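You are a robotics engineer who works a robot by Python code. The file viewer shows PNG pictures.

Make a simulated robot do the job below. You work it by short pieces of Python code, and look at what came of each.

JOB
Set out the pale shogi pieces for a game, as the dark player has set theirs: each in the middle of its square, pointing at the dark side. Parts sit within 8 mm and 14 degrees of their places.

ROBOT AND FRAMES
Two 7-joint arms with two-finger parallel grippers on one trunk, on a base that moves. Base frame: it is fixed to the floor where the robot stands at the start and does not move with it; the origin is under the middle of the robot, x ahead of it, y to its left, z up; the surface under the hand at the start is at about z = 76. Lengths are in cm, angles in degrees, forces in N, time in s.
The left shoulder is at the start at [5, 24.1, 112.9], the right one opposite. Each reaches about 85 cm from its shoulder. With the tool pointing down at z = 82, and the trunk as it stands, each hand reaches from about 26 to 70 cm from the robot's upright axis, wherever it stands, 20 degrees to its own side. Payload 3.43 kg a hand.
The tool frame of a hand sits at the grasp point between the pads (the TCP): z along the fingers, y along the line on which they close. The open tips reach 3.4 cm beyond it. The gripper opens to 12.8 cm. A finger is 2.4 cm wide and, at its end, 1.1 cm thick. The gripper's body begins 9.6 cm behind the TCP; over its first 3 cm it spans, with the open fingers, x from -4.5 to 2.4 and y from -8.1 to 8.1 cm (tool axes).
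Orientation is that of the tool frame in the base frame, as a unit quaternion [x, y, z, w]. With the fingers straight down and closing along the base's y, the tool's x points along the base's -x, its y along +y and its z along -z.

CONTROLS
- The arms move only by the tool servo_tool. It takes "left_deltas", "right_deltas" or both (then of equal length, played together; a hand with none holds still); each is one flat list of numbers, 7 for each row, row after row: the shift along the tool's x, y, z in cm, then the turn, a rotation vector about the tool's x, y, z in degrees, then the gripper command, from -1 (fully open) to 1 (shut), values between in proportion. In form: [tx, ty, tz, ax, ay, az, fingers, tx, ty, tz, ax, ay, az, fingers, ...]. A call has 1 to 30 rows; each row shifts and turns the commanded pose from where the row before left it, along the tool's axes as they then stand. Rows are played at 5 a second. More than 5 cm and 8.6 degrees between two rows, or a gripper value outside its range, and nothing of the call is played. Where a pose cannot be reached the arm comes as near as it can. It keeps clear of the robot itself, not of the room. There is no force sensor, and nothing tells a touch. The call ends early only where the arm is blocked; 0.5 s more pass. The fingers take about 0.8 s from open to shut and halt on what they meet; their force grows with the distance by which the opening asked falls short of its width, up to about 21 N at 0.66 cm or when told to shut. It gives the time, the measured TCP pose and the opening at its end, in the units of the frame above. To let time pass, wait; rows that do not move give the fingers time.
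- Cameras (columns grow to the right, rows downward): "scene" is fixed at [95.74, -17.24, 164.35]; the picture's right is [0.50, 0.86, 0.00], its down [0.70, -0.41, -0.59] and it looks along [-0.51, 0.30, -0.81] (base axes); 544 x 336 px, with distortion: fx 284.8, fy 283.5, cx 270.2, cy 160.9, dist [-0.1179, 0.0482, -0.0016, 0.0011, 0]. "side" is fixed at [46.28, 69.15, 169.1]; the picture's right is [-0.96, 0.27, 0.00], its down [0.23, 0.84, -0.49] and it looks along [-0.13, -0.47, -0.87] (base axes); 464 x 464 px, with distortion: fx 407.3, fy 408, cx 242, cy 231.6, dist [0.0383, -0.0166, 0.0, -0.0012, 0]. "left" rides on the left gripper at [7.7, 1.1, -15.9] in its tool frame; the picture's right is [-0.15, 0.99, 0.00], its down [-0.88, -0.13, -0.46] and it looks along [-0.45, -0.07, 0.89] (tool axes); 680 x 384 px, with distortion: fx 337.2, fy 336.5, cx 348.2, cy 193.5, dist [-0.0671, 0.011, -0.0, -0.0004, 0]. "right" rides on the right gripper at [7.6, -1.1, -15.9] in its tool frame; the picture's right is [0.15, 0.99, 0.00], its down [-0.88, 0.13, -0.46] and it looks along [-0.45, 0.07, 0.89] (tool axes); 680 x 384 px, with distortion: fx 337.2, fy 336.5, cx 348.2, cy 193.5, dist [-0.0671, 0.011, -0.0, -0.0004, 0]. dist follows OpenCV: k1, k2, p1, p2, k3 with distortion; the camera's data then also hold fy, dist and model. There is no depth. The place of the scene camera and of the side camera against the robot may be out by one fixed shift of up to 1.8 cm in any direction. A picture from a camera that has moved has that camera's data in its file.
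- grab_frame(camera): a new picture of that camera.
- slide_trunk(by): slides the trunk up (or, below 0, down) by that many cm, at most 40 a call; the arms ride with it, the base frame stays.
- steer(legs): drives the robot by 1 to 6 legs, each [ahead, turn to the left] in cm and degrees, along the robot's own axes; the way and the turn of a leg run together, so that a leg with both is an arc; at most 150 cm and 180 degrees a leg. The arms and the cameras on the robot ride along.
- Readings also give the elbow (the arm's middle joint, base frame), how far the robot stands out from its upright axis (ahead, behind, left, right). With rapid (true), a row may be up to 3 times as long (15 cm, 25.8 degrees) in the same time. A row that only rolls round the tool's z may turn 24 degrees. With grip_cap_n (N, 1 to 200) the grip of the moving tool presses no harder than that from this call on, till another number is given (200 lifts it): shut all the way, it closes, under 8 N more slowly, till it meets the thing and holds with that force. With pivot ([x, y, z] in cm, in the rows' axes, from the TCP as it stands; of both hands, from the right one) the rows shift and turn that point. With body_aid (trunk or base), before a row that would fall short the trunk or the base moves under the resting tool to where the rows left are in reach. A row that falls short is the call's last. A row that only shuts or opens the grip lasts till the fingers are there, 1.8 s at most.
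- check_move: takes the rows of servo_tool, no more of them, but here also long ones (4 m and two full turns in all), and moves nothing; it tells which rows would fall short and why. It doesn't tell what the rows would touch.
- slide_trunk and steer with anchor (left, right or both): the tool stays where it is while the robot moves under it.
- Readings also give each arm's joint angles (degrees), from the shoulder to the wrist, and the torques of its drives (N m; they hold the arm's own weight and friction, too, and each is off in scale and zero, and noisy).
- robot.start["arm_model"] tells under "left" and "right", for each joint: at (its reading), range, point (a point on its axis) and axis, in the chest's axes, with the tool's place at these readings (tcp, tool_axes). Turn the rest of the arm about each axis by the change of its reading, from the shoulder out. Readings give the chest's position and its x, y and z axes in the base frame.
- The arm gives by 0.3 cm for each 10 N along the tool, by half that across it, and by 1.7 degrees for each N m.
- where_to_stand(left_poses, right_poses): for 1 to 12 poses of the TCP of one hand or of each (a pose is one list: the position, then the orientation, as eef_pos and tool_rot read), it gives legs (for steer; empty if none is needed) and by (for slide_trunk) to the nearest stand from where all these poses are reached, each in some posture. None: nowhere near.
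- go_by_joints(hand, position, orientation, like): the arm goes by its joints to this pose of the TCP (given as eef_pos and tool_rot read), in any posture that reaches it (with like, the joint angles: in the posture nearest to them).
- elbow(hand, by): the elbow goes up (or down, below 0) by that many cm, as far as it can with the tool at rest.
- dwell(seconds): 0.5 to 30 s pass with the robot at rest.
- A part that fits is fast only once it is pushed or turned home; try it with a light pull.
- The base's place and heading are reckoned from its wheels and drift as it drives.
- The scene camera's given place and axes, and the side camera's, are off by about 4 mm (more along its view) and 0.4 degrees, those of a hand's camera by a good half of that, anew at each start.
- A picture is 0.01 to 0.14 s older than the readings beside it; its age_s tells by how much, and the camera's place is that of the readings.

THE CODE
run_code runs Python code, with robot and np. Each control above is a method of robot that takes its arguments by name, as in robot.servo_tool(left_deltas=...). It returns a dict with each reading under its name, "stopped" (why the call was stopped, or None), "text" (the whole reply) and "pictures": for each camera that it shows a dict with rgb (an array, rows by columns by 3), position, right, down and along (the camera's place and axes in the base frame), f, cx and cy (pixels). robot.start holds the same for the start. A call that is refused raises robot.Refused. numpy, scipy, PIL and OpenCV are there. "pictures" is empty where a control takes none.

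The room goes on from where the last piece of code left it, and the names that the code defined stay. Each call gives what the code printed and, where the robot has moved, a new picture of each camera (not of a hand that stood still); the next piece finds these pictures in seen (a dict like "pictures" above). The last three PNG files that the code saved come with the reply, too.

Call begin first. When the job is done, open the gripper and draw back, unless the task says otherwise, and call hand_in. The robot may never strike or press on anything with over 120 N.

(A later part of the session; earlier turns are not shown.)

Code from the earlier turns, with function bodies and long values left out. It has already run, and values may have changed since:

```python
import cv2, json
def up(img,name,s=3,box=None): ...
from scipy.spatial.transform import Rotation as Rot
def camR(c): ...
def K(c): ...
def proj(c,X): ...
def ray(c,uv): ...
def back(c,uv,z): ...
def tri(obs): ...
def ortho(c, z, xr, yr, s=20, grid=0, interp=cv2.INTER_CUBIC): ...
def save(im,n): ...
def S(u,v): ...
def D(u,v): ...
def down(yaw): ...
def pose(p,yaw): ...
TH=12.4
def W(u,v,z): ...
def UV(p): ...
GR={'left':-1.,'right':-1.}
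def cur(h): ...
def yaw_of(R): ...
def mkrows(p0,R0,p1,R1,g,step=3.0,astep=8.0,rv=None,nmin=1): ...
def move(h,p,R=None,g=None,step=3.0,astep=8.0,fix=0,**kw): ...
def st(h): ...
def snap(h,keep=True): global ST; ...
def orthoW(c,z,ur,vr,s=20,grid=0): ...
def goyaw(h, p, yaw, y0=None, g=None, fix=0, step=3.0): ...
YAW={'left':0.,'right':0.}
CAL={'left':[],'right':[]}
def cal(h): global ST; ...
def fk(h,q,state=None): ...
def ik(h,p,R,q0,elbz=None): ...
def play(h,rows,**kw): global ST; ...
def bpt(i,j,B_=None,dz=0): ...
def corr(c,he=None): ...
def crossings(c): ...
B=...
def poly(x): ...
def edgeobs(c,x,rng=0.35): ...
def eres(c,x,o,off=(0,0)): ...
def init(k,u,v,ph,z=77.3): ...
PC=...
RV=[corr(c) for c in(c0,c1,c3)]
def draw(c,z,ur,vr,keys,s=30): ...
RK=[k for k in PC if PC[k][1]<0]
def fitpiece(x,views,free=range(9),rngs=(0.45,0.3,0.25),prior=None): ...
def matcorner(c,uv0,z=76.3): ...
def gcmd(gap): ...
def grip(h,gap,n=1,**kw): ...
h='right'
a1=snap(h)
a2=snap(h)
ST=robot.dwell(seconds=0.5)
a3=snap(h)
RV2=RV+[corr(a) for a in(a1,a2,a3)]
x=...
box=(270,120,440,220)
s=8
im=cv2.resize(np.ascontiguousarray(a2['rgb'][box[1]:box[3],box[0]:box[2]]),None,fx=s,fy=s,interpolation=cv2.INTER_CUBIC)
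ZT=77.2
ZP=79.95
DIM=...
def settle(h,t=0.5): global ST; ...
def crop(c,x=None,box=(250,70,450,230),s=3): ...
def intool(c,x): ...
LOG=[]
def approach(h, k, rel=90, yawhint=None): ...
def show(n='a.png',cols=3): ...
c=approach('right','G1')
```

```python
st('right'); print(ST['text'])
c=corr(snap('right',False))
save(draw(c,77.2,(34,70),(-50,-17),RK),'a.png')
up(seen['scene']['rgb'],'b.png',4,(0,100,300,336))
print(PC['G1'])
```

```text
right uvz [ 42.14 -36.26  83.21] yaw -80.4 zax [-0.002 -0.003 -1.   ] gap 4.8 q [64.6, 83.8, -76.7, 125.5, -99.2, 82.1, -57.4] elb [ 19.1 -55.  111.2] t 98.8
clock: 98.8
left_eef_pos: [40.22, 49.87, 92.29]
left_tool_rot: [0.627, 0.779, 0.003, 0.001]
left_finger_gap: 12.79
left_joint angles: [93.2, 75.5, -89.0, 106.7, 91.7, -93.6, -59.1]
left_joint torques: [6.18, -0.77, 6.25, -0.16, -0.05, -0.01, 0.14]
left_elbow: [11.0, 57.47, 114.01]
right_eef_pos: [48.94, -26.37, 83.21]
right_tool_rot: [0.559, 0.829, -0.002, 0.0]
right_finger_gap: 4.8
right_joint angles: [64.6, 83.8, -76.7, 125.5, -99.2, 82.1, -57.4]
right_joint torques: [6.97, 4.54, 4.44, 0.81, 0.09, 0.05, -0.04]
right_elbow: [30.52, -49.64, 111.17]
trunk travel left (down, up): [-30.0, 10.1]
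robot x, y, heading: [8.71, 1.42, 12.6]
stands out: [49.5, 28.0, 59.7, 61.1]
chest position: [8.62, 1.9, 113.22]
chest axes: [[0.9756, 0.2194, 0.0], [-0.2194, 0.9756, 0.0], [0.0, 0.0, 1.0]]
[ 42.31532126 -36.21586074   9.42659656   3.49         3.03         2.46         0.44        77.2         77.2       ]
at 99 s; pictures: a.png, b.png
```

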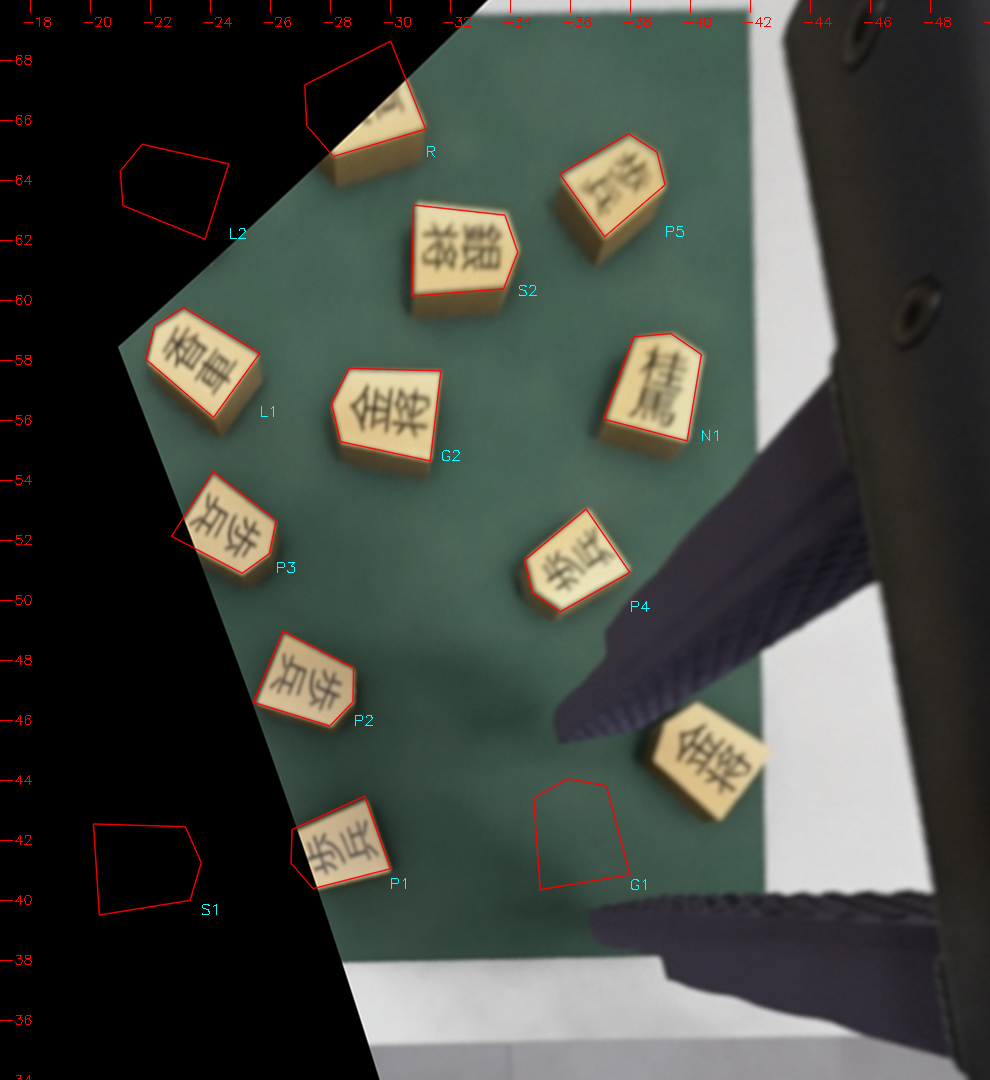

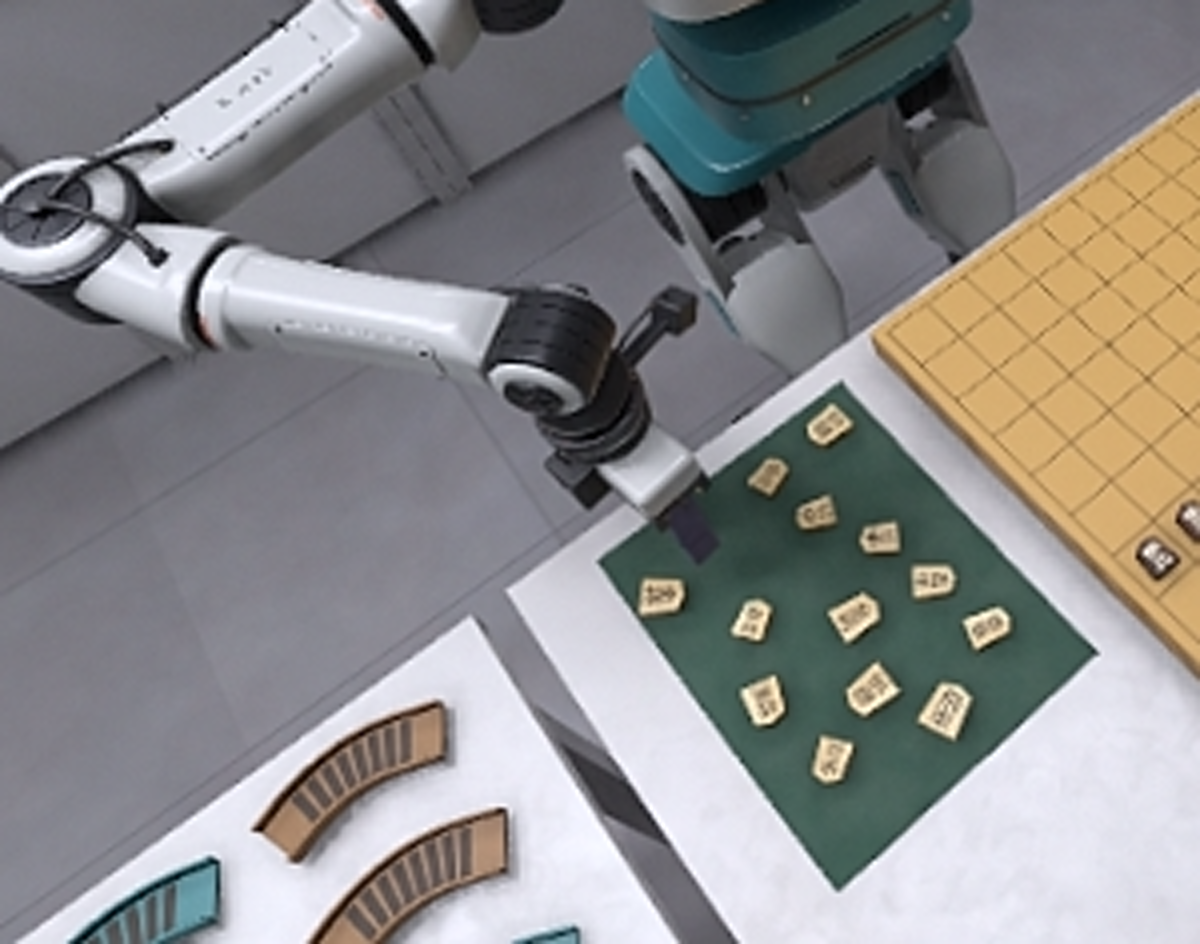

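```python
x=PC['G1'].copy(); x[:3]=[44.8,-40.4,55]
y,n,e=fitpiece(x,[c],free=[0,1,2],rngs=(0.5,0.3,0.25)); print(y.round(2),n,e)
if n: PC['G1']=y
else: PC['G1']=x
ZH=88.5
def approach(h,k,rel=90,yawhint=None):
    x=PC[k]; yaw=x[2]-rel
    if yawhint is not None: yaw+=360*np.round((yawhint-yaw)/360)
    size=x[3] if abs(rel)==90 else x[4]
    g=gcmd(size+1.3)
    p,R=cur(h)
    if p[2]<ZH-1: goyaw(h,[p[0],p[1],ZH],YAW[h],step=2)
    goyaw(h,W(x[0],x[1],ZH),yaw,g=g,step=2.5)
    goyaw(h,W(x[0],x[1],83),yaw,step=1.5); settle(h)
    c=corr(snap(h,False)); y,n,e=fitpiece(x,[c],free=[0,1,2],rngs=(0.5,0.3,0.25))
    print(k,'hover fit',(y-x)[:3].round(2),n,round(e,2)); LOG.append(crop(c,y))
    assert n==1 and e<0.8 and np.abs(y-x)[:2].max()<0.7
    yaw+=y[2]-x[2]; PC[k]=y
    off=-0.3 if abs(rel)!=90 else 0
    tu,tv=y[0]+off*np.cos(np.radians(y[2])),y[1]+off*np.sin(np.radians(y[2]))
    goyaw(h,W(tu,tv,80.8),yaw,step=1.2)
    goyaw(h,W(tu,tv,ZP),yaw,step=0.6); settle(h)
    if abs(cur(h)[0][2]-ZP)>0.12: goyaw(h,W(tu,tv,ZP),yaw); settle(h)
    c=corr(snap(h,False)); y,n,e=fitpiece(y,[c],free=[0,1,2],rngs=(0.4,0.25))
    t=intool(c,y)
    print(k,'low: in tool',t.round(2),n,round(e,2),'z',cur(h)[0][2]); LOG.append(crop(c,y))
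    assert n==1 and e<0.9 and np.abs(t[:2]).max()<0.6
    PC[k]=y
    return c
LOG.clear()
c=approach('right','G1'); st('right'); print(ST['right_joint torques']); show(cols=2)
```

```text
[ 44.85 -40.54  52.25   3.49   3.03   2.46   0.44  77.2   77.2 ] 1 0.20219219954613565
G1 hover fit [-0.03  0.11  0.65] 1 0.23
G1 low: in tool [-0.12  0.05  2.68 89.83] 1 0.19 z 79.88
right uvz [ 44.78 -40.39  79.88] yaw -36.9 zax [ 0.002  0.002 -1.   ] gap 4.8 q [58.7, 82.9, -75.3, 114.7, -100.3, 76.8, -110.3] elb [ 19.1 -54.4 110.7] t 104.8
[7.65, 5.86, 4.75, 0.89, 0.1, 0.09, -0.05]
at 105 s; pictures: scene, right, side, a.png
```

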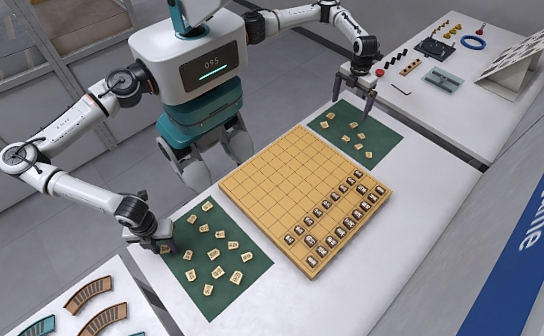

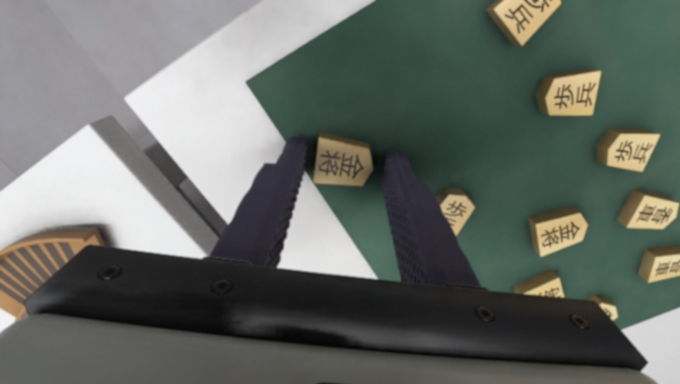

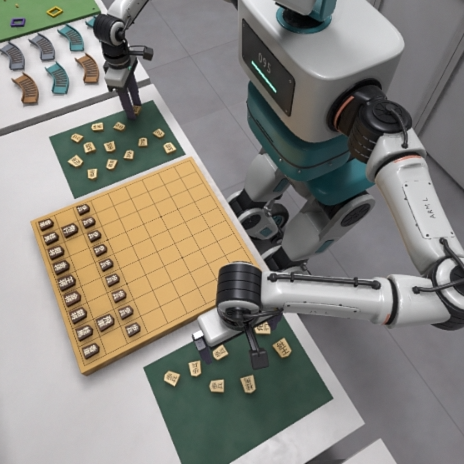

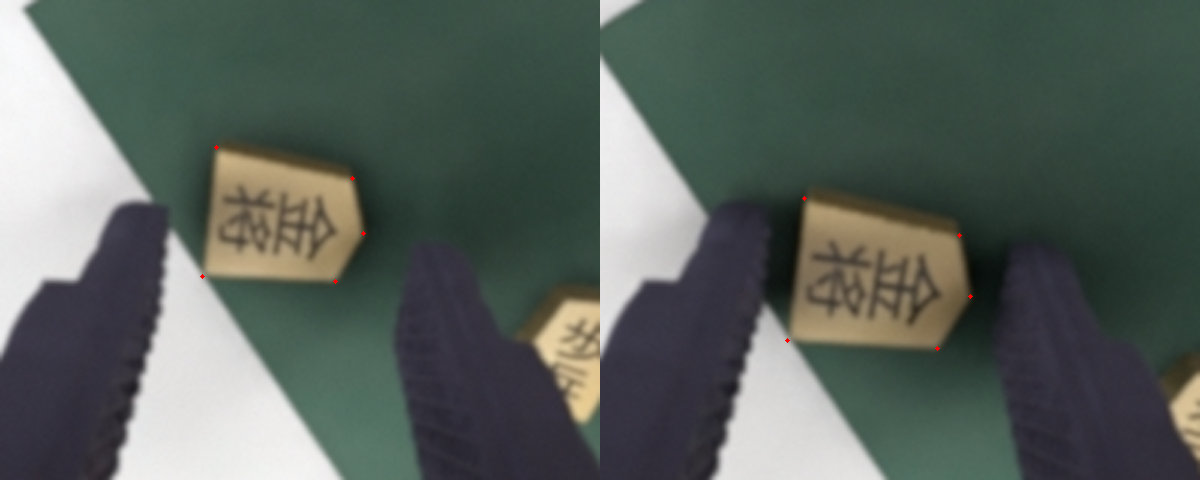

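```python
HOLD={}
def held_x(c,k,t):
    p=UV(c['tp']+c['tR'].apply(t[:3])); x=PC[k].copy(); x[:3]=[p[0],p[1],yaw_of(c['tR'])-TH+t[3]]; x[7:]=p[2]; return x
def close_lift(h,k,c,cap=7):
    t=intool(c,PC[k]); zp=cur(h)[0][2]
    play(h,[[0,0,0,0,0,0,1]],grip_cap_n=cap); settle(h,0.6)
    gap=ST[h+'_finger_gap']
    p,R=cur(h); goyaw(h,p+[0,0,1.5],YAW[h],step=0.75); goyaw(h,[p[0],p[1],ZH],YAW[h],step=2); settle(h)
    c=corr(snap(h,False)); t[1]=0
    y,n,e=fitpiece(held_x(c,k,t),[c],free=[0,1,2],rngs=(0.35,0.25)); t2=intool(c,y)
    y3,n3,e3=fitpiece(y,[c],free=[0,1,2,7,8],rngs=(0.25,))
    print(k,'gap',gap,ST[h+'_finger_gap'],'held',t2.round(2),n,round(e,2),'dz',(y3-y)[7:].round(2)); LOG.append(crop(c,y))
    assert n==1 and e<1.0 and ST[h+'_finger_gap']>2.0
    HOLD[h]=(k,t2,zp)
close_lift('right','G1',c); st('right'); show(cols=1)
```

```text
G1 gap 3.4 3.4 held [ 0.2   0.06  2.68 90.85] 1 1.31 dz [-0.61  0.63]
Traceback (most recent call last):
  File "code20", line 16, in <module>
    close_lift('right','G1',c); st('right'); show(cols=1)
    ~~~~~~~~~~^^^^^^^^^^^^^^^^
  File "code20", line 14, in close_lift
    assert n==1 and e<1.0 and ST[h+'_finger_gap']>2.0
           ^^^^^^^^^^^^^^^^^^^^^^^^^^^^^^^^^^^^^^^^^^
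AssertionError
at 109 s; pictures: scene, right, side
```

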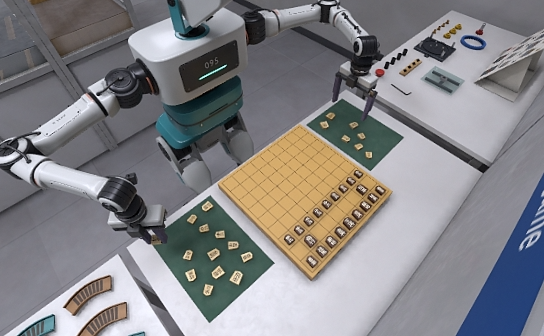

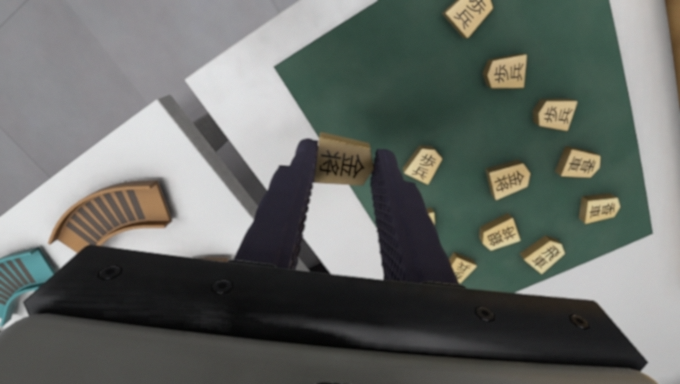

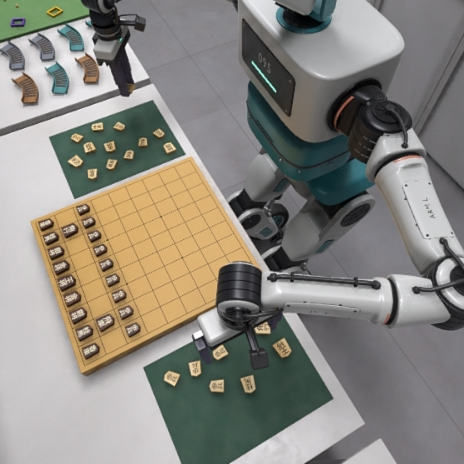

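```python
from scipy.optimize import minimize
TEX={}
def facegrid(x):
    a=np.arange(-x[3]/2+0.22,x[3]/2-0.45,0.05); b=np.arange(-x[5]/2+0.12,x[5]/2-0.11,0.05)
    return np.meshgrid(a,b,indexing='ij')
def face(c,x,G=None):
    A,Bb=facegrid(x); a=np.radians(x[2]); z=x[7]+0*A
    X=np.moveaxis(W(x[0]+A*np.cos(a)-Bb*np.sin(a),x[1]+A*np.sin(a)+Bb*np.cos(a),z),0,-1)
    u=proj(c,X).astype(np.float32)
    if G is None: G=c['rgb'][...,:2].astype(np.float32).sum(-1)
    f=np.log(cv2.remap(G,u[...,0],u[...,1],cv2.INTER_LINEAR)+5)
    f=cv2.GaussianBlur(f,(0,0),0.8)-cv2.GaussianBlur(f,(0,0),7); f-=f.mean()
    return f/(np.linalg.norm(f)+1e-9)
def texfit(c,k,x,rng=0.4,arng=(-6,0,6),freez=False):
    G=c['rgb'][...,:2].astype(np.float32).sum(-1); T=TEX[k]
    def mk(d):
        y=x.copy(); y[:2]+=d[:2]; y[2]+=d[2]*30
        if len(d)>3: y[7:]+=d[3]*3
        return y
    f=lambda d:-(face(c,mk(d),G)*T).sum()
    g=np.arange(-rng,rng+.01,0.1)
    d0=np.array(min([(a,b,t/30) for a in g for b in g for t in arng],key=lambda d:f(np.array(d))))
    if freez: d0=np.r_[d0,0]
    s=minimize(f,d0,method='Nelder-Mead',options=dict(initial_simplex=np.vstack([d0,d0+0.05*np.eye(len(d0))]),xatol=0.003,fatol=1e-4))
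    return mk(s.x),-s.fun
TEX['G1']=face(c,PC['G1']); t=intool(c,PC['G1']); zp=c['tp'][2]
ch=corr(snap('right',False))
y,sco=texfit(ch,'G1',held_x(ch,'G1',t)); print(intool(ch,y).round(2),sco)
y2,sco=texfit(ch,'G1',y,rng=0,arng=(0,),freez=True); print(intool(ch,y2).round(2),sco)
HOLD['right']=('G1',intool(ch,y),zp); LOG.clear(); LOG.append(crop(ch,y))
def close_lift(h,k,c,cap=7):
    t=intool(c,PC[k]); zp=cur(h)[0][2]; TEX[k]=face(c,PC[k])
    play(h,[[0,0,0,0,0,0,1]],grip_cap_n=cap); settle(h,0.6)
    gap=ST[h+'_finger_gap']
    p,R=cur(h); goyaw(h,p+[0,0,1.5],YAW[h],step=0.75); goyaw(h,[p[0],p[1],ZH],YAW[h],step=2); settle(h)
    c=corr(snap(h,False)); t[1]=0
    y,sco=texfit(c,k,held_x(c,k,t)); t2=intool(c,y)
    print(k,'gap',gap,ST[h+'_finger_gap'],'held',t2.round(2),round(sco,2)); LOG.append(crop(c,y))
    HOLD[h]=(k,t2,zp)
    assert sco>0.7 and ST[h+'_finger_gap']>2.0
def gridoff(c):
    o=crossings(c)
    if len(o)<4: return np.zeros(2),len(o)
    e=UV(back(c,o[:,2:],B[2]))-UV(bpt(o[:,0],o[:,1]))
    d=np.linalg.norm(bpt(o[:,0],o[:,1])[:,:2]-c['tp'][:2],axis=1); w=np.exp(-(d/9)**2)+1e-6
    return (e[:,:2]*w[:,None]).sum(0)/w.sum(),len(o)
def tgt_pose(h,i,j,yawhint):
    k,t,zp=HOLD[h]; yaw=B[3]-t[3]; yaw+=360*np.round((yawhint-yaw)/360)
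    p=bpt(i+.5,j+.5)-down(TH+yaw).apply([t[0],t[1],0]); return p,yaw
def carry(h,i,j,yawhint=-90):
    k,t,zp=HOLD[h]; p,yaw=tgt_pose(h,i,j,yawhint)
    goyaw(h,[p[0],p[1],ZH],yaw,step=2.5)
    goyaw(h,[p[0],p[1],85.2],yaw,step=1.5); settle(h)
    c=corr(snap(h,False)); off,n=gridoff(c)
    y,sco=texfit(c,k,held_x(c,k,t),rng=0.2); t2=intool(c,y)
    print(k,'over square: grid off',off.round(2),n,'held',t2.round(2),round(sco,2)); LOG.append(crop(c,y))
    assert sco>0.7 and np.abs(off).max()<0.5
    HOLD[h]=(k,t2,zp); p,yaw=tgt_pose(h,i,j,yawhint)
    return p+0.6*W(off[0],off[1],0),yaw
p,yaw=carry('right',0,3); st('right'); show(cols=2)
```

```text
[-0.07  0.01  2.68 90.9 ] 0.9509631395339966
[-0.12  0.02  2.81 90.89] 0.9520861506462097
G1 over square: grid off [-0.11 -0.02] 18 held [ 0.13 -0.06  2.68 90.69] 0.95
right uvz [40.57  2.4  85.24] yaw -89.6 zax [ 0.005 -0.004 -1.   ] gap 3.4 q [78.0, 9.7, -86.7, 111.1, -100.8, 95.7, 10.4] elb [ 44.6 -27.4 106.6] t 115.2
at 115 s; pictures: scene, right, side, a.png
```

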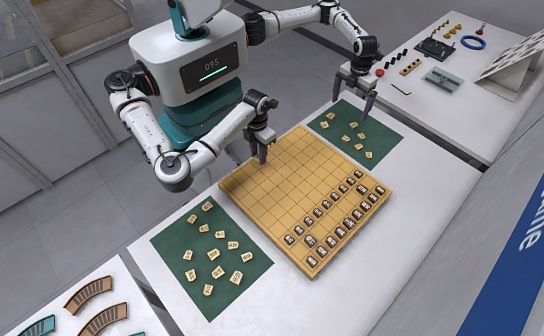

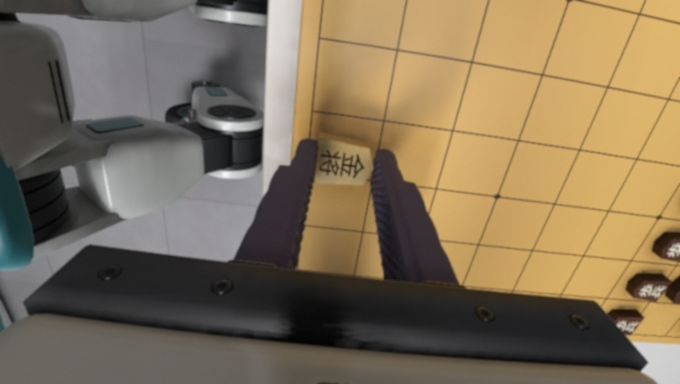

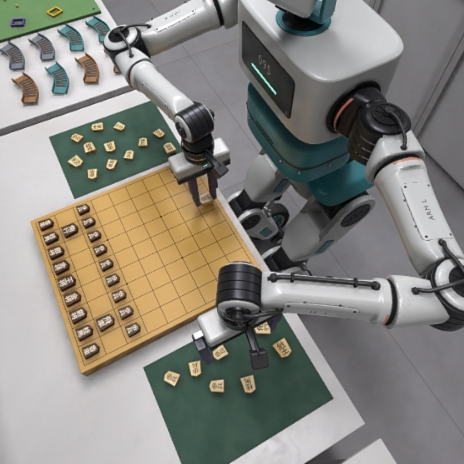

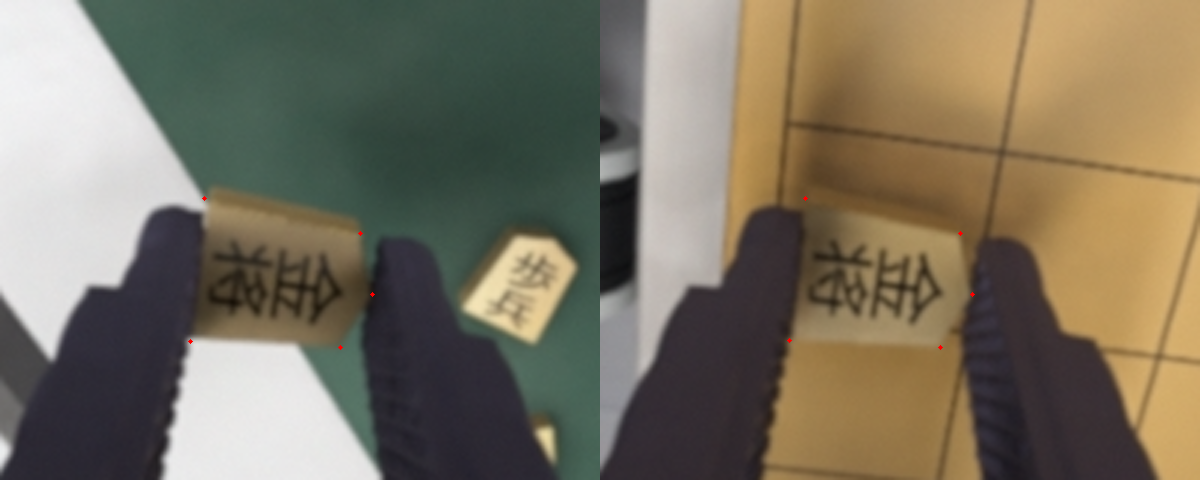

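```python
for h in('left','right'):
    M=np.array([np.r_[c['tR'].inv().apply(c['position']-c['tp']),np.degrees((c['tR'].inv()*Rot.from_matrix(camR(c).T)).as_rotvec())] for c in CAL[h]])
    print(h,M.mean(0).round(3),M.std(0).round(3))
for i in range(3):
    c=snap('right',False); print(c['position'],c['along'],c['tR'].inv().apply(c['position']-c['tp']).round(2),gridoff(corr(c)),ST['right_eef_pos'],ST['right_tool_rot'],ST['chest position']); settle('right')
```

```text
left [  7.634   1.093 -15.924 -20.055 -23.243  96.363] [0.081 0.09  0.068 0.092 0.123 0.075]
right [  7.691  -1.123 -15.87  -22.328 -19.248  79.963] [0.133 0.117 0.123 0.079 0.088 0.07 ]
[ 36.24  18.36 101.08] [ 0.1674 -0.4278 -0.8883] [  7.68  -1.13 -15.88] (array([-0.10886831, -0.01834554]), 18) [39.11, 11.06, 85.24] [0.624, 0.781, 0.0, 0.003] [8.61, 1.92, 112.64]
[ 36.24  18.36 101.08] [ 0.1673 -0.4279 -0.8883] [  7.68  -1.14 -15.88] (array([-0.11753772, -0.0147202 ]), 18) [39.12, 11.06, 85.24] [0.624, 0.781, 0.0, 0.003] [8.61, 1.92, 112.64]
[ 36.24  18.36 101.08] [ 0.1673 -0.4278 -0.8883] [  7.68  -1.14 -15.88] (array([-0.1169967 , -0.01375912]), 18) [39.12, 11.06, 85.24] [0.624, 0.781, 0.0, 0.003] [8.61, 1.92, 112.64]
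at 117 s; pictures: scene, side
```

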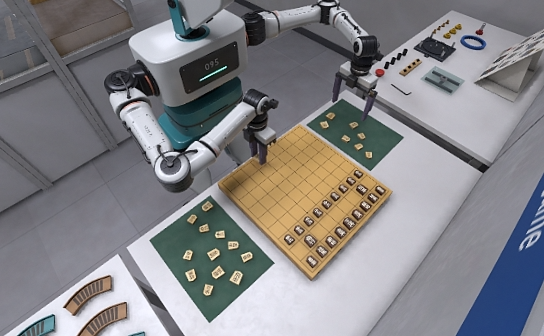

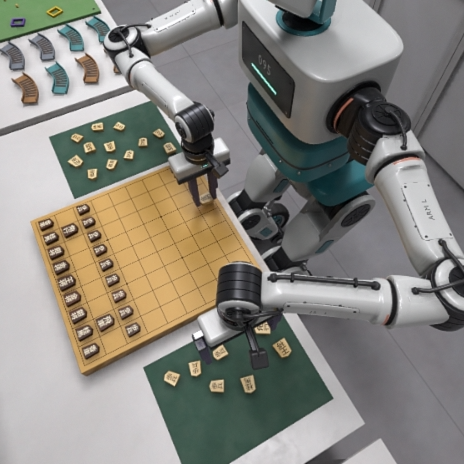

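```python
MT={}
for h in('left','right'):
    MT[h]=(np.mean([c['tR'].inv().apply(c['position']-c['tp']) for c in CAL[h]],0),Rot.concatenate([c['tR'].inv()*Rot.from_matrix(camR(c).T) for c in CAL[h]]).mean())
def meas(h): return np.array(ST[h+'_eef_pos'],float),Rot.from_quat(ST[h+'_tool_rot'])
BEL={h:meas(h) for h in('left','right')}
def cur(h): return BEL[h][0].copy(),BEL[h][1]
def blend(a,b,w): return a[0]+w*(b[0]-a[0]),Rot.from_rotvec(w*(b[1]*a[1].inv()).as_rotvec())*a[1]
def play(h,rows,**kw):
    global ST
    for i in range(0,len(rows),30):
        ch=rows[i:i+30]; p,R=cur(h)
        for row in ch: p=p+R.apply(row[:3]); R=R*Rot.from_rotvec(np.radians(row[3:6]))
        r=robot.servo_tool(**{h+'_deltas':[float(x) for row in ch for x in row]},**kw)
        ST=r; GR[h]=ch[-1][6]
        p1,R1=meas(h); e=np.linalg.norm(p1-p); ea=np.degrees((R1*R.inv()).magnitude())
        if r['stopped'] or e>0.9 or ea>2.5:
            BEL[h]=(p1,R1); raise RuntimeError('short %.2f %.1f %s\n'%(e,ea,r['stopped'])+r['text'])
        BEL[h]=blend((p,R),(p1,R1),0.35)
    return r
def snap(h,keep=False):
    c=dict(robot.grab_frame(camera=h)['pictures'][h]); c['h']=h
    if h in MT:
        Rc=Rot.from_matrix(camR(c).T)*MT[h][1].inv(); pc=c['position']-Rc.apply(MT[h][0])
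        p,R=blend(meas(h),(pc,Rc),0.5)
        c['dbel']=p-BEL[h][0]
        p,R=blend(BEL[h],(p,R),0.6); BEL[h]=(p,R)
        c['tp'],c['tR']=p,R; c['position']=p+R.apply(MT[h][0]); c['right'],c['down'],c['along']=(R*MT[h][1]).as_matrix().T
    return c
DONE={}
def board_err(c,k,i,j):
    x=PC[k].copy(); x[:2]=UV(bpt(i+.5,j+.5))[:2]; x[2]=B[3]; x[7:]=B[2]+0.92
    y,sco=texfit(c,k,x,rng=0.6); off,n=gridoff(c)
    return y,np.r_[y[:2]-off-x[:2],y[2]-x[2]],sco
DZ=3.15
def setdown(h,i,j,p,yaw):
    k,t,zp=HOLD[h]; z=zp+DZ
    goyaw(h,[p[0],p[1],z+0.6],yaw,step=0.9)
    goyaw(h,[p[0],p[1],z],yaw,step=0.3); settle(h)
    c=corr(snap(h)); off,n=gridoff(c); y,sco=texfit(c,k,held_x(c,k,t),rng=0.2)
    e=y[:2]-off-UV(bpt(i+.5,j+.5))[:2]
    print(k,'down: err',e.round(2),'z',c['tp'][2].round(2),'held',intool(c,y).round(2),round(sco,2),'tq',ST[h+'_joint torques'][:4]); LOG.append(crop(c,y))
    assert np.abs(e).max()<0.45
    gap=ST[h+'_finger_gap']
    grip(h,gap+1.1); settle(h)
    p,R=cur(h); goyaw(h,p+[0,0,2],yaw,step=1.0); goyaw(h,[p[0],p[1],ZH],yaw,step=2); settle(h)
    c=corr(snap(h)); y,e,sco=board_err(c,k,i,j); LOG.append(crop(c,y))
    print(k,'PLACED at',(i,j),'err u,v,deg',e.round(2),round(sco,2)); DONE[k]=(i,j,e); HOLD.pop(h)
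    assert sco>0.6 and np.abs(e[:2]).max()<0.5 and abs(e[2])<8
h='right'; c=corr(snap(h)); k,t,zp=HOLD[h]; y,sco=texfit(c,k,held_x(c,k,t),rng=0.3); HOLD[h]=(k,intool(c,y),zp); print(HOLD[h])
p,yaw=tgt_pose(h,0,3,-90)
setdown(h,0,3,p,yaw); st(h); show(cols=2)
```

```text
('G1', array([ 0.14093417, -0.0283185 ,  2.67979597, 90.57259785]), np.float64(79.88))
G1 down: err [ 0.11 -0.07] z 83.15 held [ 0.14 -0.03  2.68 90.66] 0.92 tq [11.07, -0.27, 4.47, 1.25]
G1 PLACED at (0, 3) err u,v,deg [ 0.12 -0.13 -0.02] 0.95
right uvz [40.66  2.28 88.52] yaw -89.6 zax [-0.004  0.    -1.   ] gap 4.48 q [80.8, 10.0, -83.2, 111.8, -96.4, 98.0, 10.6] elb [ 44.7 -27.2 108.1] t 122.3
at 122 s; pictures: scene, right, side, a.png
```

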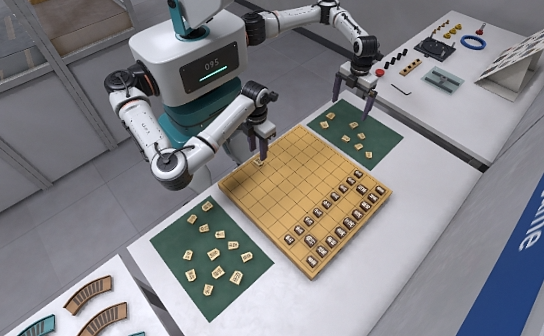

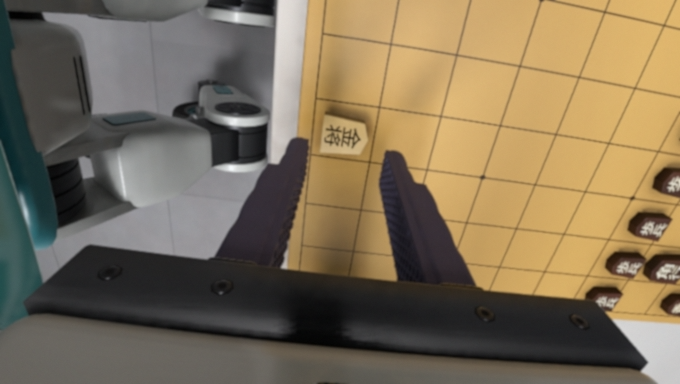

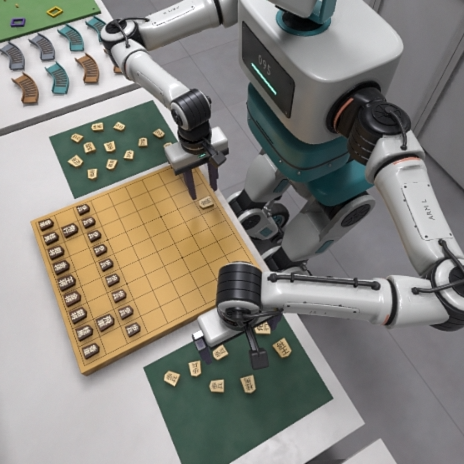

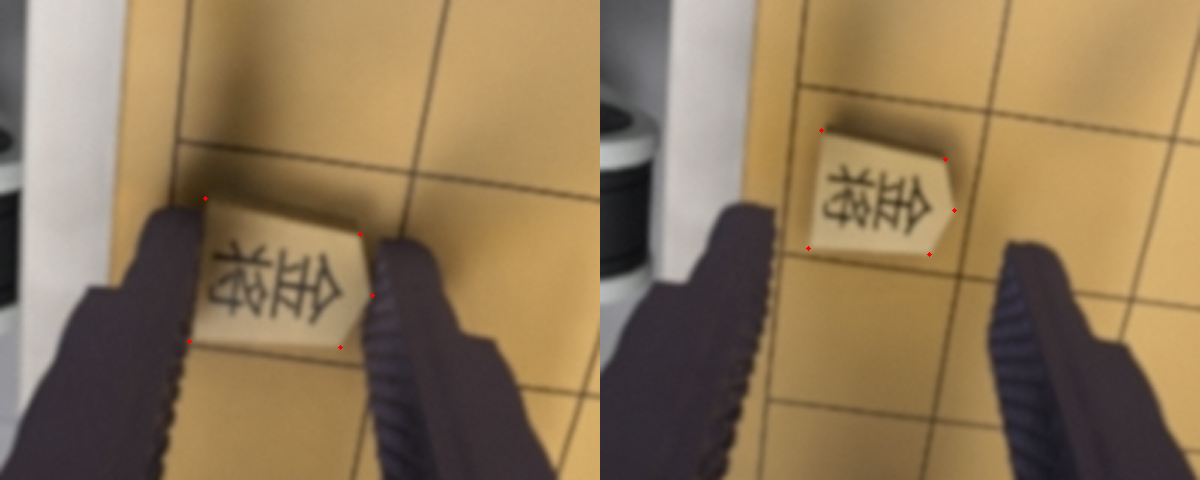

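```python
def do(h,k,i,j,rel=90,pickhint=None,placehint=-90):
    c=approach(h,k,rel,pickhint); close_lift(h,k,c); p,yaw=carry(h,i,j,placehint); setdown(h,i,j,p,yaw); st(h)
goyaw('left',W(55,47,96),-90); st('left')
do('right','G2',0,5,pickhint=0); show()
```

```text
left uvz [55.02 47.04 95.99] yaw -90.0 zax [ 0.    -0.002 -1.   ] gap 12.79 q [96.1, 70.1, -85.7, 84.9, 91.4, -100.1, -75.3] elb [ 26.1  52.7 114.6] t 123.6
G2 hover fit [-0.05  0.02  0.61] 1 0.18
G2 low: in tool [-0.01 -0.06  2.77 89.74] 1 0.21 z 79.96944821866452
G2 gap 3.38 3.38 held [-0.   -0.02  2.77 89.8 ] 0.93
G2 over square: grid off [ 0.03 -0.03] 19 held [-0.   -0.02  2.77 89.86] 0.92
G2 down: err [0.05 0.05] z 83.24 held [-0.   -0.02  2.77 89.91] 0.92 tq [11.12, -0.5, 4.06, 0.89]
G2 PLACED at (0, 5) err u,v,deg [ 0.07  0.02 -0.33] 0.93
right uvz [40.4 11.3 88.5] yaw -88.6 zax [ 0.001  0.001 -1.   ] gap 4.5 q [81.7, -6.6, -84.5, 95.1, -97.7, 97.1, 9.6] elb [ 44.2 -18.1 108.6] t 146.7
at 147 s; pictures: scene, right, left, side, a.png
```

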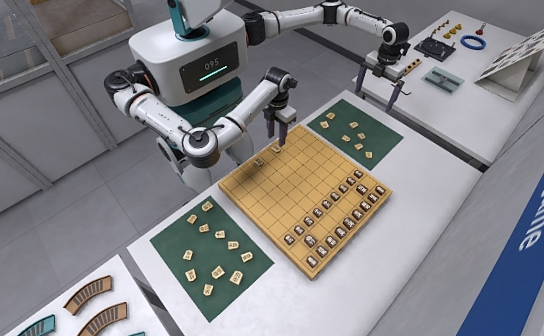

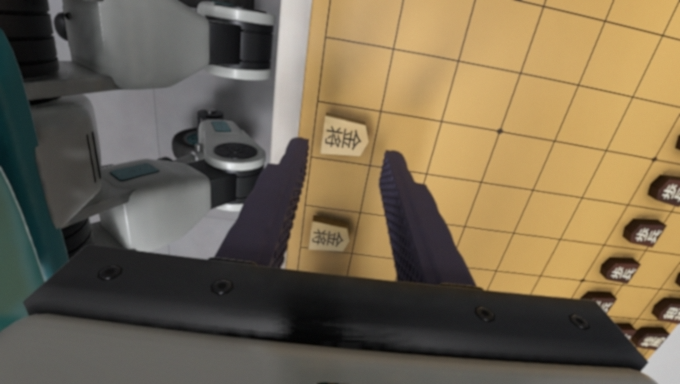

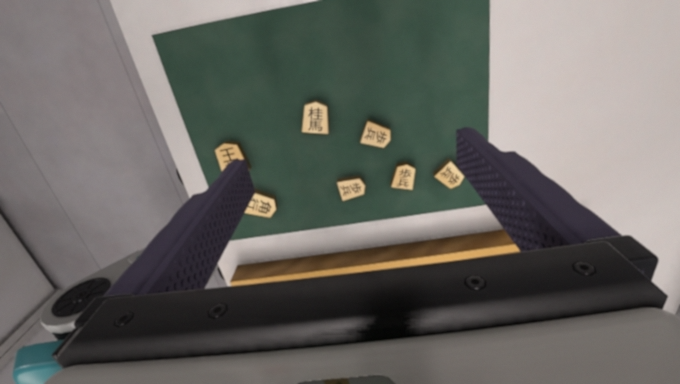

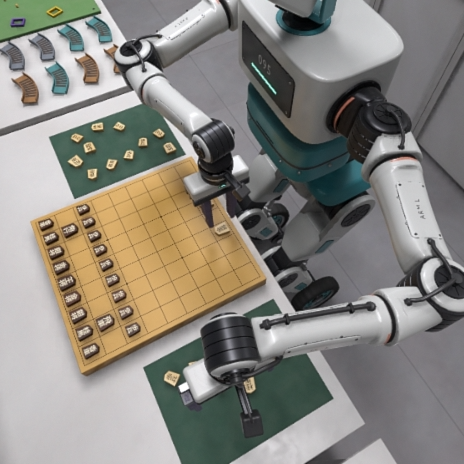

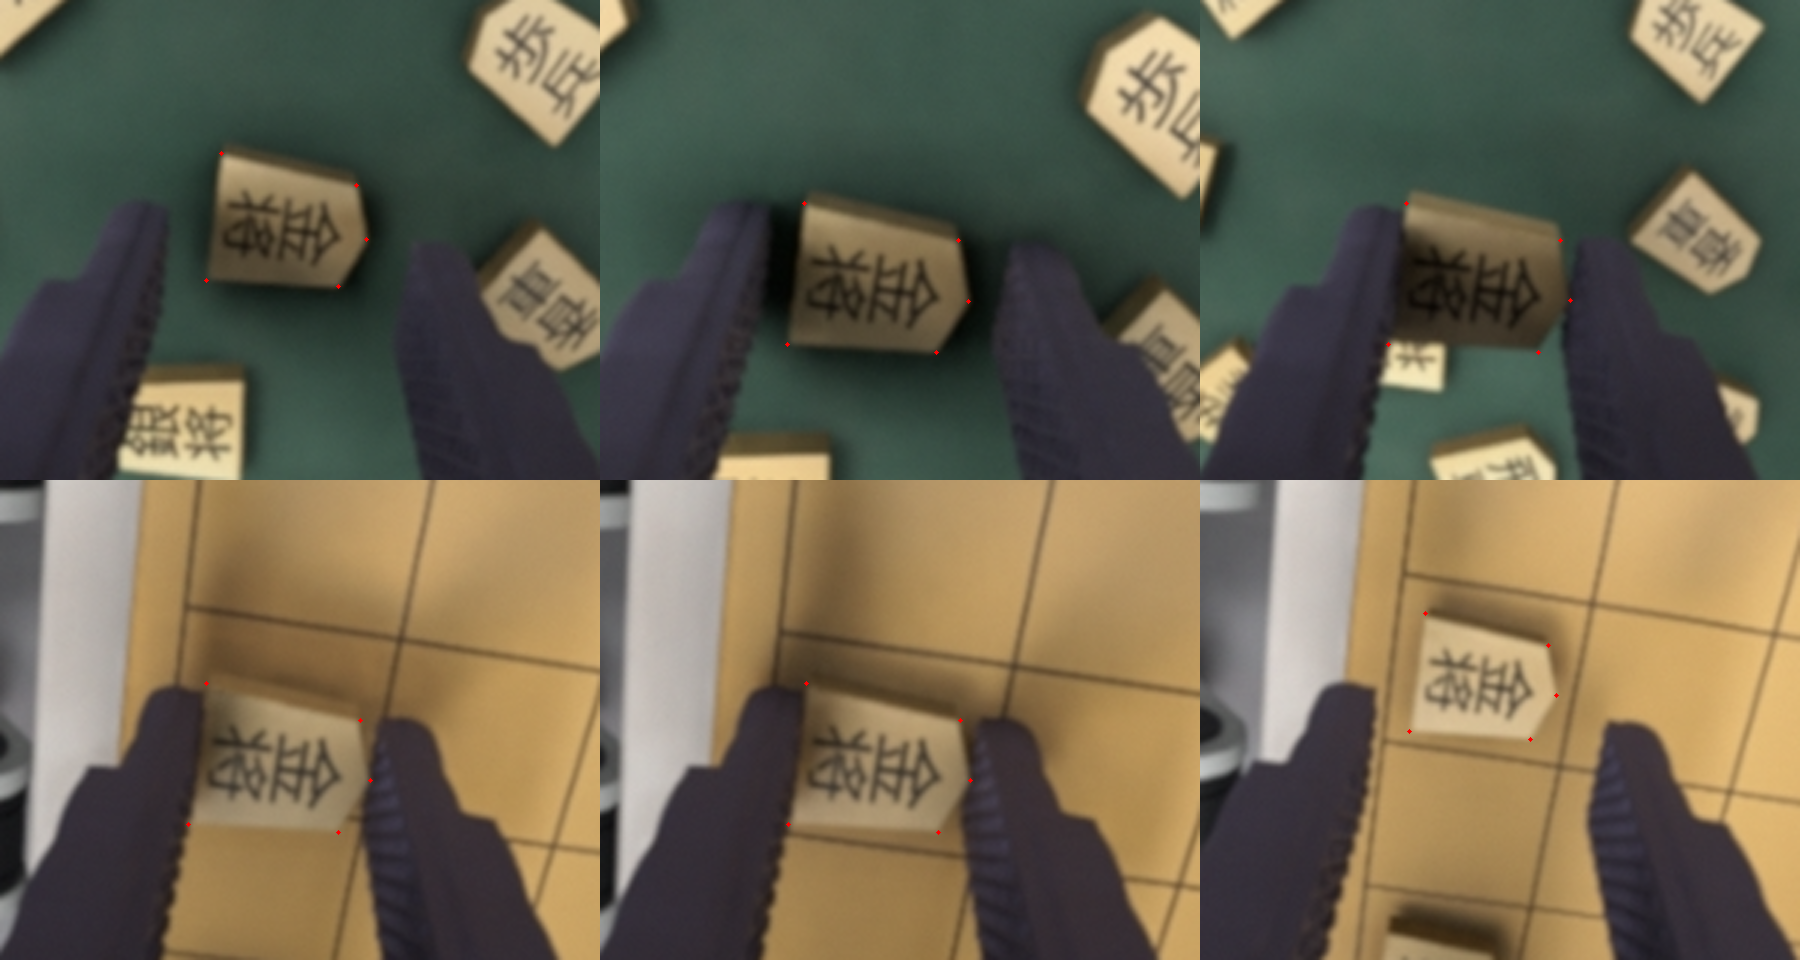

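```python
h='right'
def chk(h,pts):
    p,R=cur(h); rows=[]
    for q,yaw in pts:
        Q=down(TH+yaw); rows+=mkrows(p,R,np.array(q),Q,GR[h],4.5,20); p,R=np.array(q),Q
    r=robot.check_move(**{h+'_deltas':[float(x) for row in rows for x in row]}); print(len(rows),r['text'])
for j in(6,8):
    t=bpt(.5,j+.5); print(UV(t))
    chk(h,[([t[0],t[1],ZH],-89),([t[0],t[1],83],-89)])
    print(ik(h,np.array([t[0],t[1],83]),down(TH-89),np.array(ST['right_joint angles']),108))
```

```text
[40.27364392 15.70553607 79.39531669]
3 every row is in reach
(array([ 81., -15., -93.,  84., -98.,  88.,   8.]), np.float64(0.0), array([ 43., -14., 108.]))
[40.10310918 24.53186571 79.39531669]
5 right hand would fall short: row 2, 3 (row 2: the arm would meet the robot's body; short by 3.1 cm and 0.0 degrees; no clear posture reaches the last pose from here; it does with the tool turned by [29.0, 7.0, 0.0] degrees about the base axes; with body_aid the robot looks for a place from which the rows are in reach)
(array([  77.,  -23.,  -90.,   72., -103.,   89.,    4.]), np.float64(3.74), array([ 41., -10., 106.]))
at 147 s; pictures: scene, side
```

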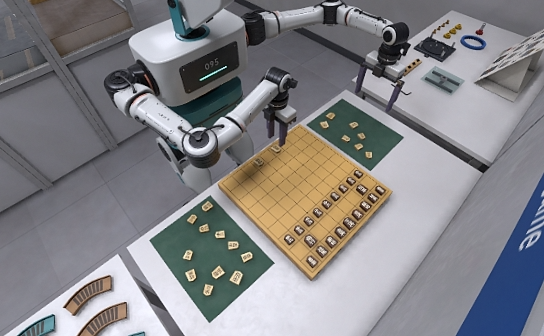

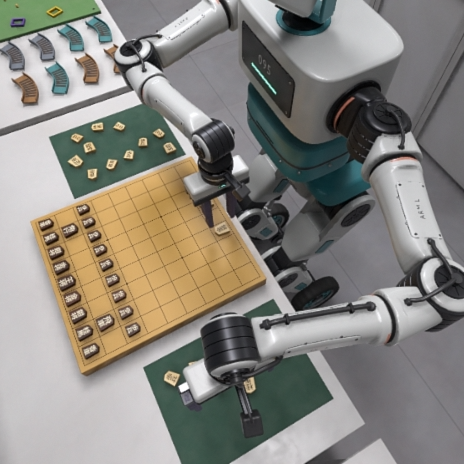

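```python
do('right','S1',0,6,pickhint=-180); show('a.png')
do('right','L1',3,5,pickhint=-36); show('b.png')
```

```text
S1 hover fit [-0.08  0.2   0.07] 1 0.18
S1 low: in tool [-0.08  0.07  2.75 91.22] 1 0.98 z 79.95336337600844
Traceback (most recent call last):
  File "code26", line 2, in <module>
    do('right','S1',0,6,pickhint=-180); show('a.png')
    ~~^^^^^^^^^^^^^^^^^^^^^^^^^^^^^^^^
  File "code24", line 3, in do
    c=approach(h,k,rel,pickhint); close_lift(h,k,c); p,yaw=carry(h,i,j,placehint); setdown(h,i,j,p,yaw); st(h)
  File "code19", line 28, in approach
    assert n==1 and e<0.9 and np.abs(t[:2]).max()<0.6
           ^^^^^^^^^^^^^^^^^^^^^^^^^^^^^^^^^^^^^^^^^^
AssertionError
at 154 s; pictures: scene, right, side
```

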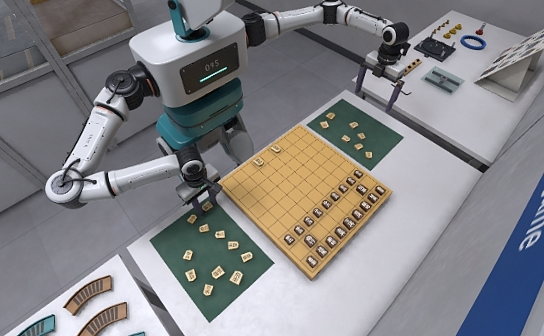

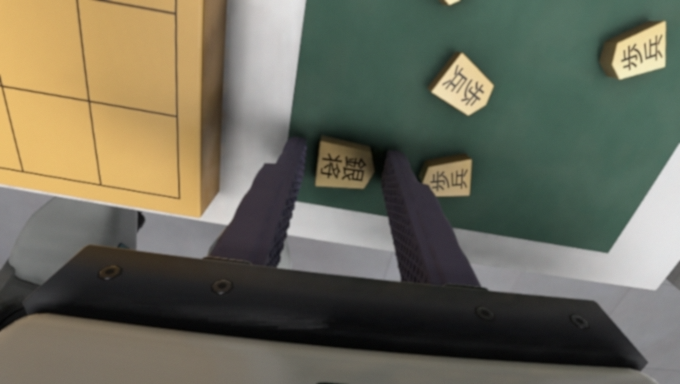

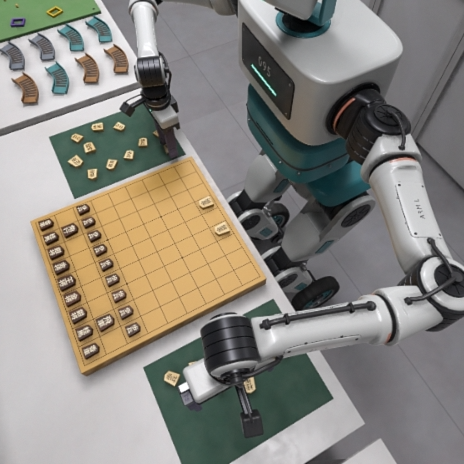

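```python
def approach(h,k,rel=90,yawhint=None,onboard=False):
    x=PC[k]; yaw=x[2]-rel; dz=DZ if onboard else 0
    if yawhint is not None: yaw+=360*np.round((yawhint-yaw)/360)
    size=x[3] if abs(rel)==90 else x[4]
    g=gcmd(size+1.3)
    p,R=cur(h)
    if p[2]<ZH-1: goyaw(h,[p[0],p[1],ZH],YAW[h],step=2)
    goyaw(h,W(x[0],x[1],ZH),yaw,g=g,step=2.5)
    goyaw(h,W(x[0],x[1],83+dz),yaw,step=1.5); settle(h)
    c=corr(snap(h,False))
    if onboard:
        y,sco=texfit(c,k,x,rng=0.6); n=1; e=0 if sco>0.75 else 9
    else:
        y,n,e=fitpiece(x,[c],free=[0,1,2],rngs=(0.5,0.3,0.25)); TEX[k]=face(c,y)
    print(k,'hover fit',(y-x)[:3].round(2),n,round(e,2)); LOG.append(crop(c,y))
    assert n==1 and e<1.0 and np.abs(y-x)[:2].max()<0.7
    yaw+=y[2]-x[2]; PC[k]=y
    off=-0.3 if abs(rel)!=90 else 0
    tu,tv=y[0]+off*np.cos(np.radians(y[2])),y[1]+off*np.sin(np.radians(y[2]))
    goyaw(h,W(tu,tv,80.8+dz),yaw,step=1.2)
    goyaw(h,W(tu,tv,ZP+dz),yaw,step=0.6); settle(h)
    c=corr(snap(h,False)); y,sco=texfit(c,k,y)
    t=intool(c,y)
    print(k,'low: in tool',t.round(2),round(sco,2),'z',cur(h)[0][2].round(2)); LOG.append(crop(c,y))
    assert sco>0.75 and np.abs(t[:2]).max()<0.6
    PC[k]=y
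    return c
h='right';k='S1'
c=corr(snap(h)); y,n,e=fitpiece(PC[k],[c],free=[0,1,2],rngs=(0.2,0.12)); print(intool(c,y).round(2),e); PC[k]=y; LOG.pop(); LOG.append(crop(c,y))
close_lift(h,k,c); p,yaw=carry(h,0,6); setdown(h,0,6,p,yaw); st(h); show()
```

```text
[-0.11  0.07  2.77 90.35] 0.3798701293398564
S1 gap 3.39 3.39 held [-0.14 -0.02  2.77 90.99] 0.95
S1 over square: grid off [0.04 0.01] 18 held [-0.14 -0.02  2.77 91.06] 0.9
S1 down: err [0.08 0.09] z 83.18 held [-0.14 -0.02  2.77 90.88] 0.91 tq [11.3, -1.32, 4.78, 1.0]
S1 PLACED at (0, 6) err u,v,deg [ 0.09  0.11 -0.35] 0.95
right uvz [40.43 16.01 88.64] yaw -90.2 zax [-0.001 -0.003 -1.   ] gap 4.49 q [84.9, -15.4, -86.7, 83.8, -95.3, 94.3, 9.4] elb [ 43.2 -13.8 110.2] t 169.0
at 169 s; pictures: scene, right, side, a.png
```

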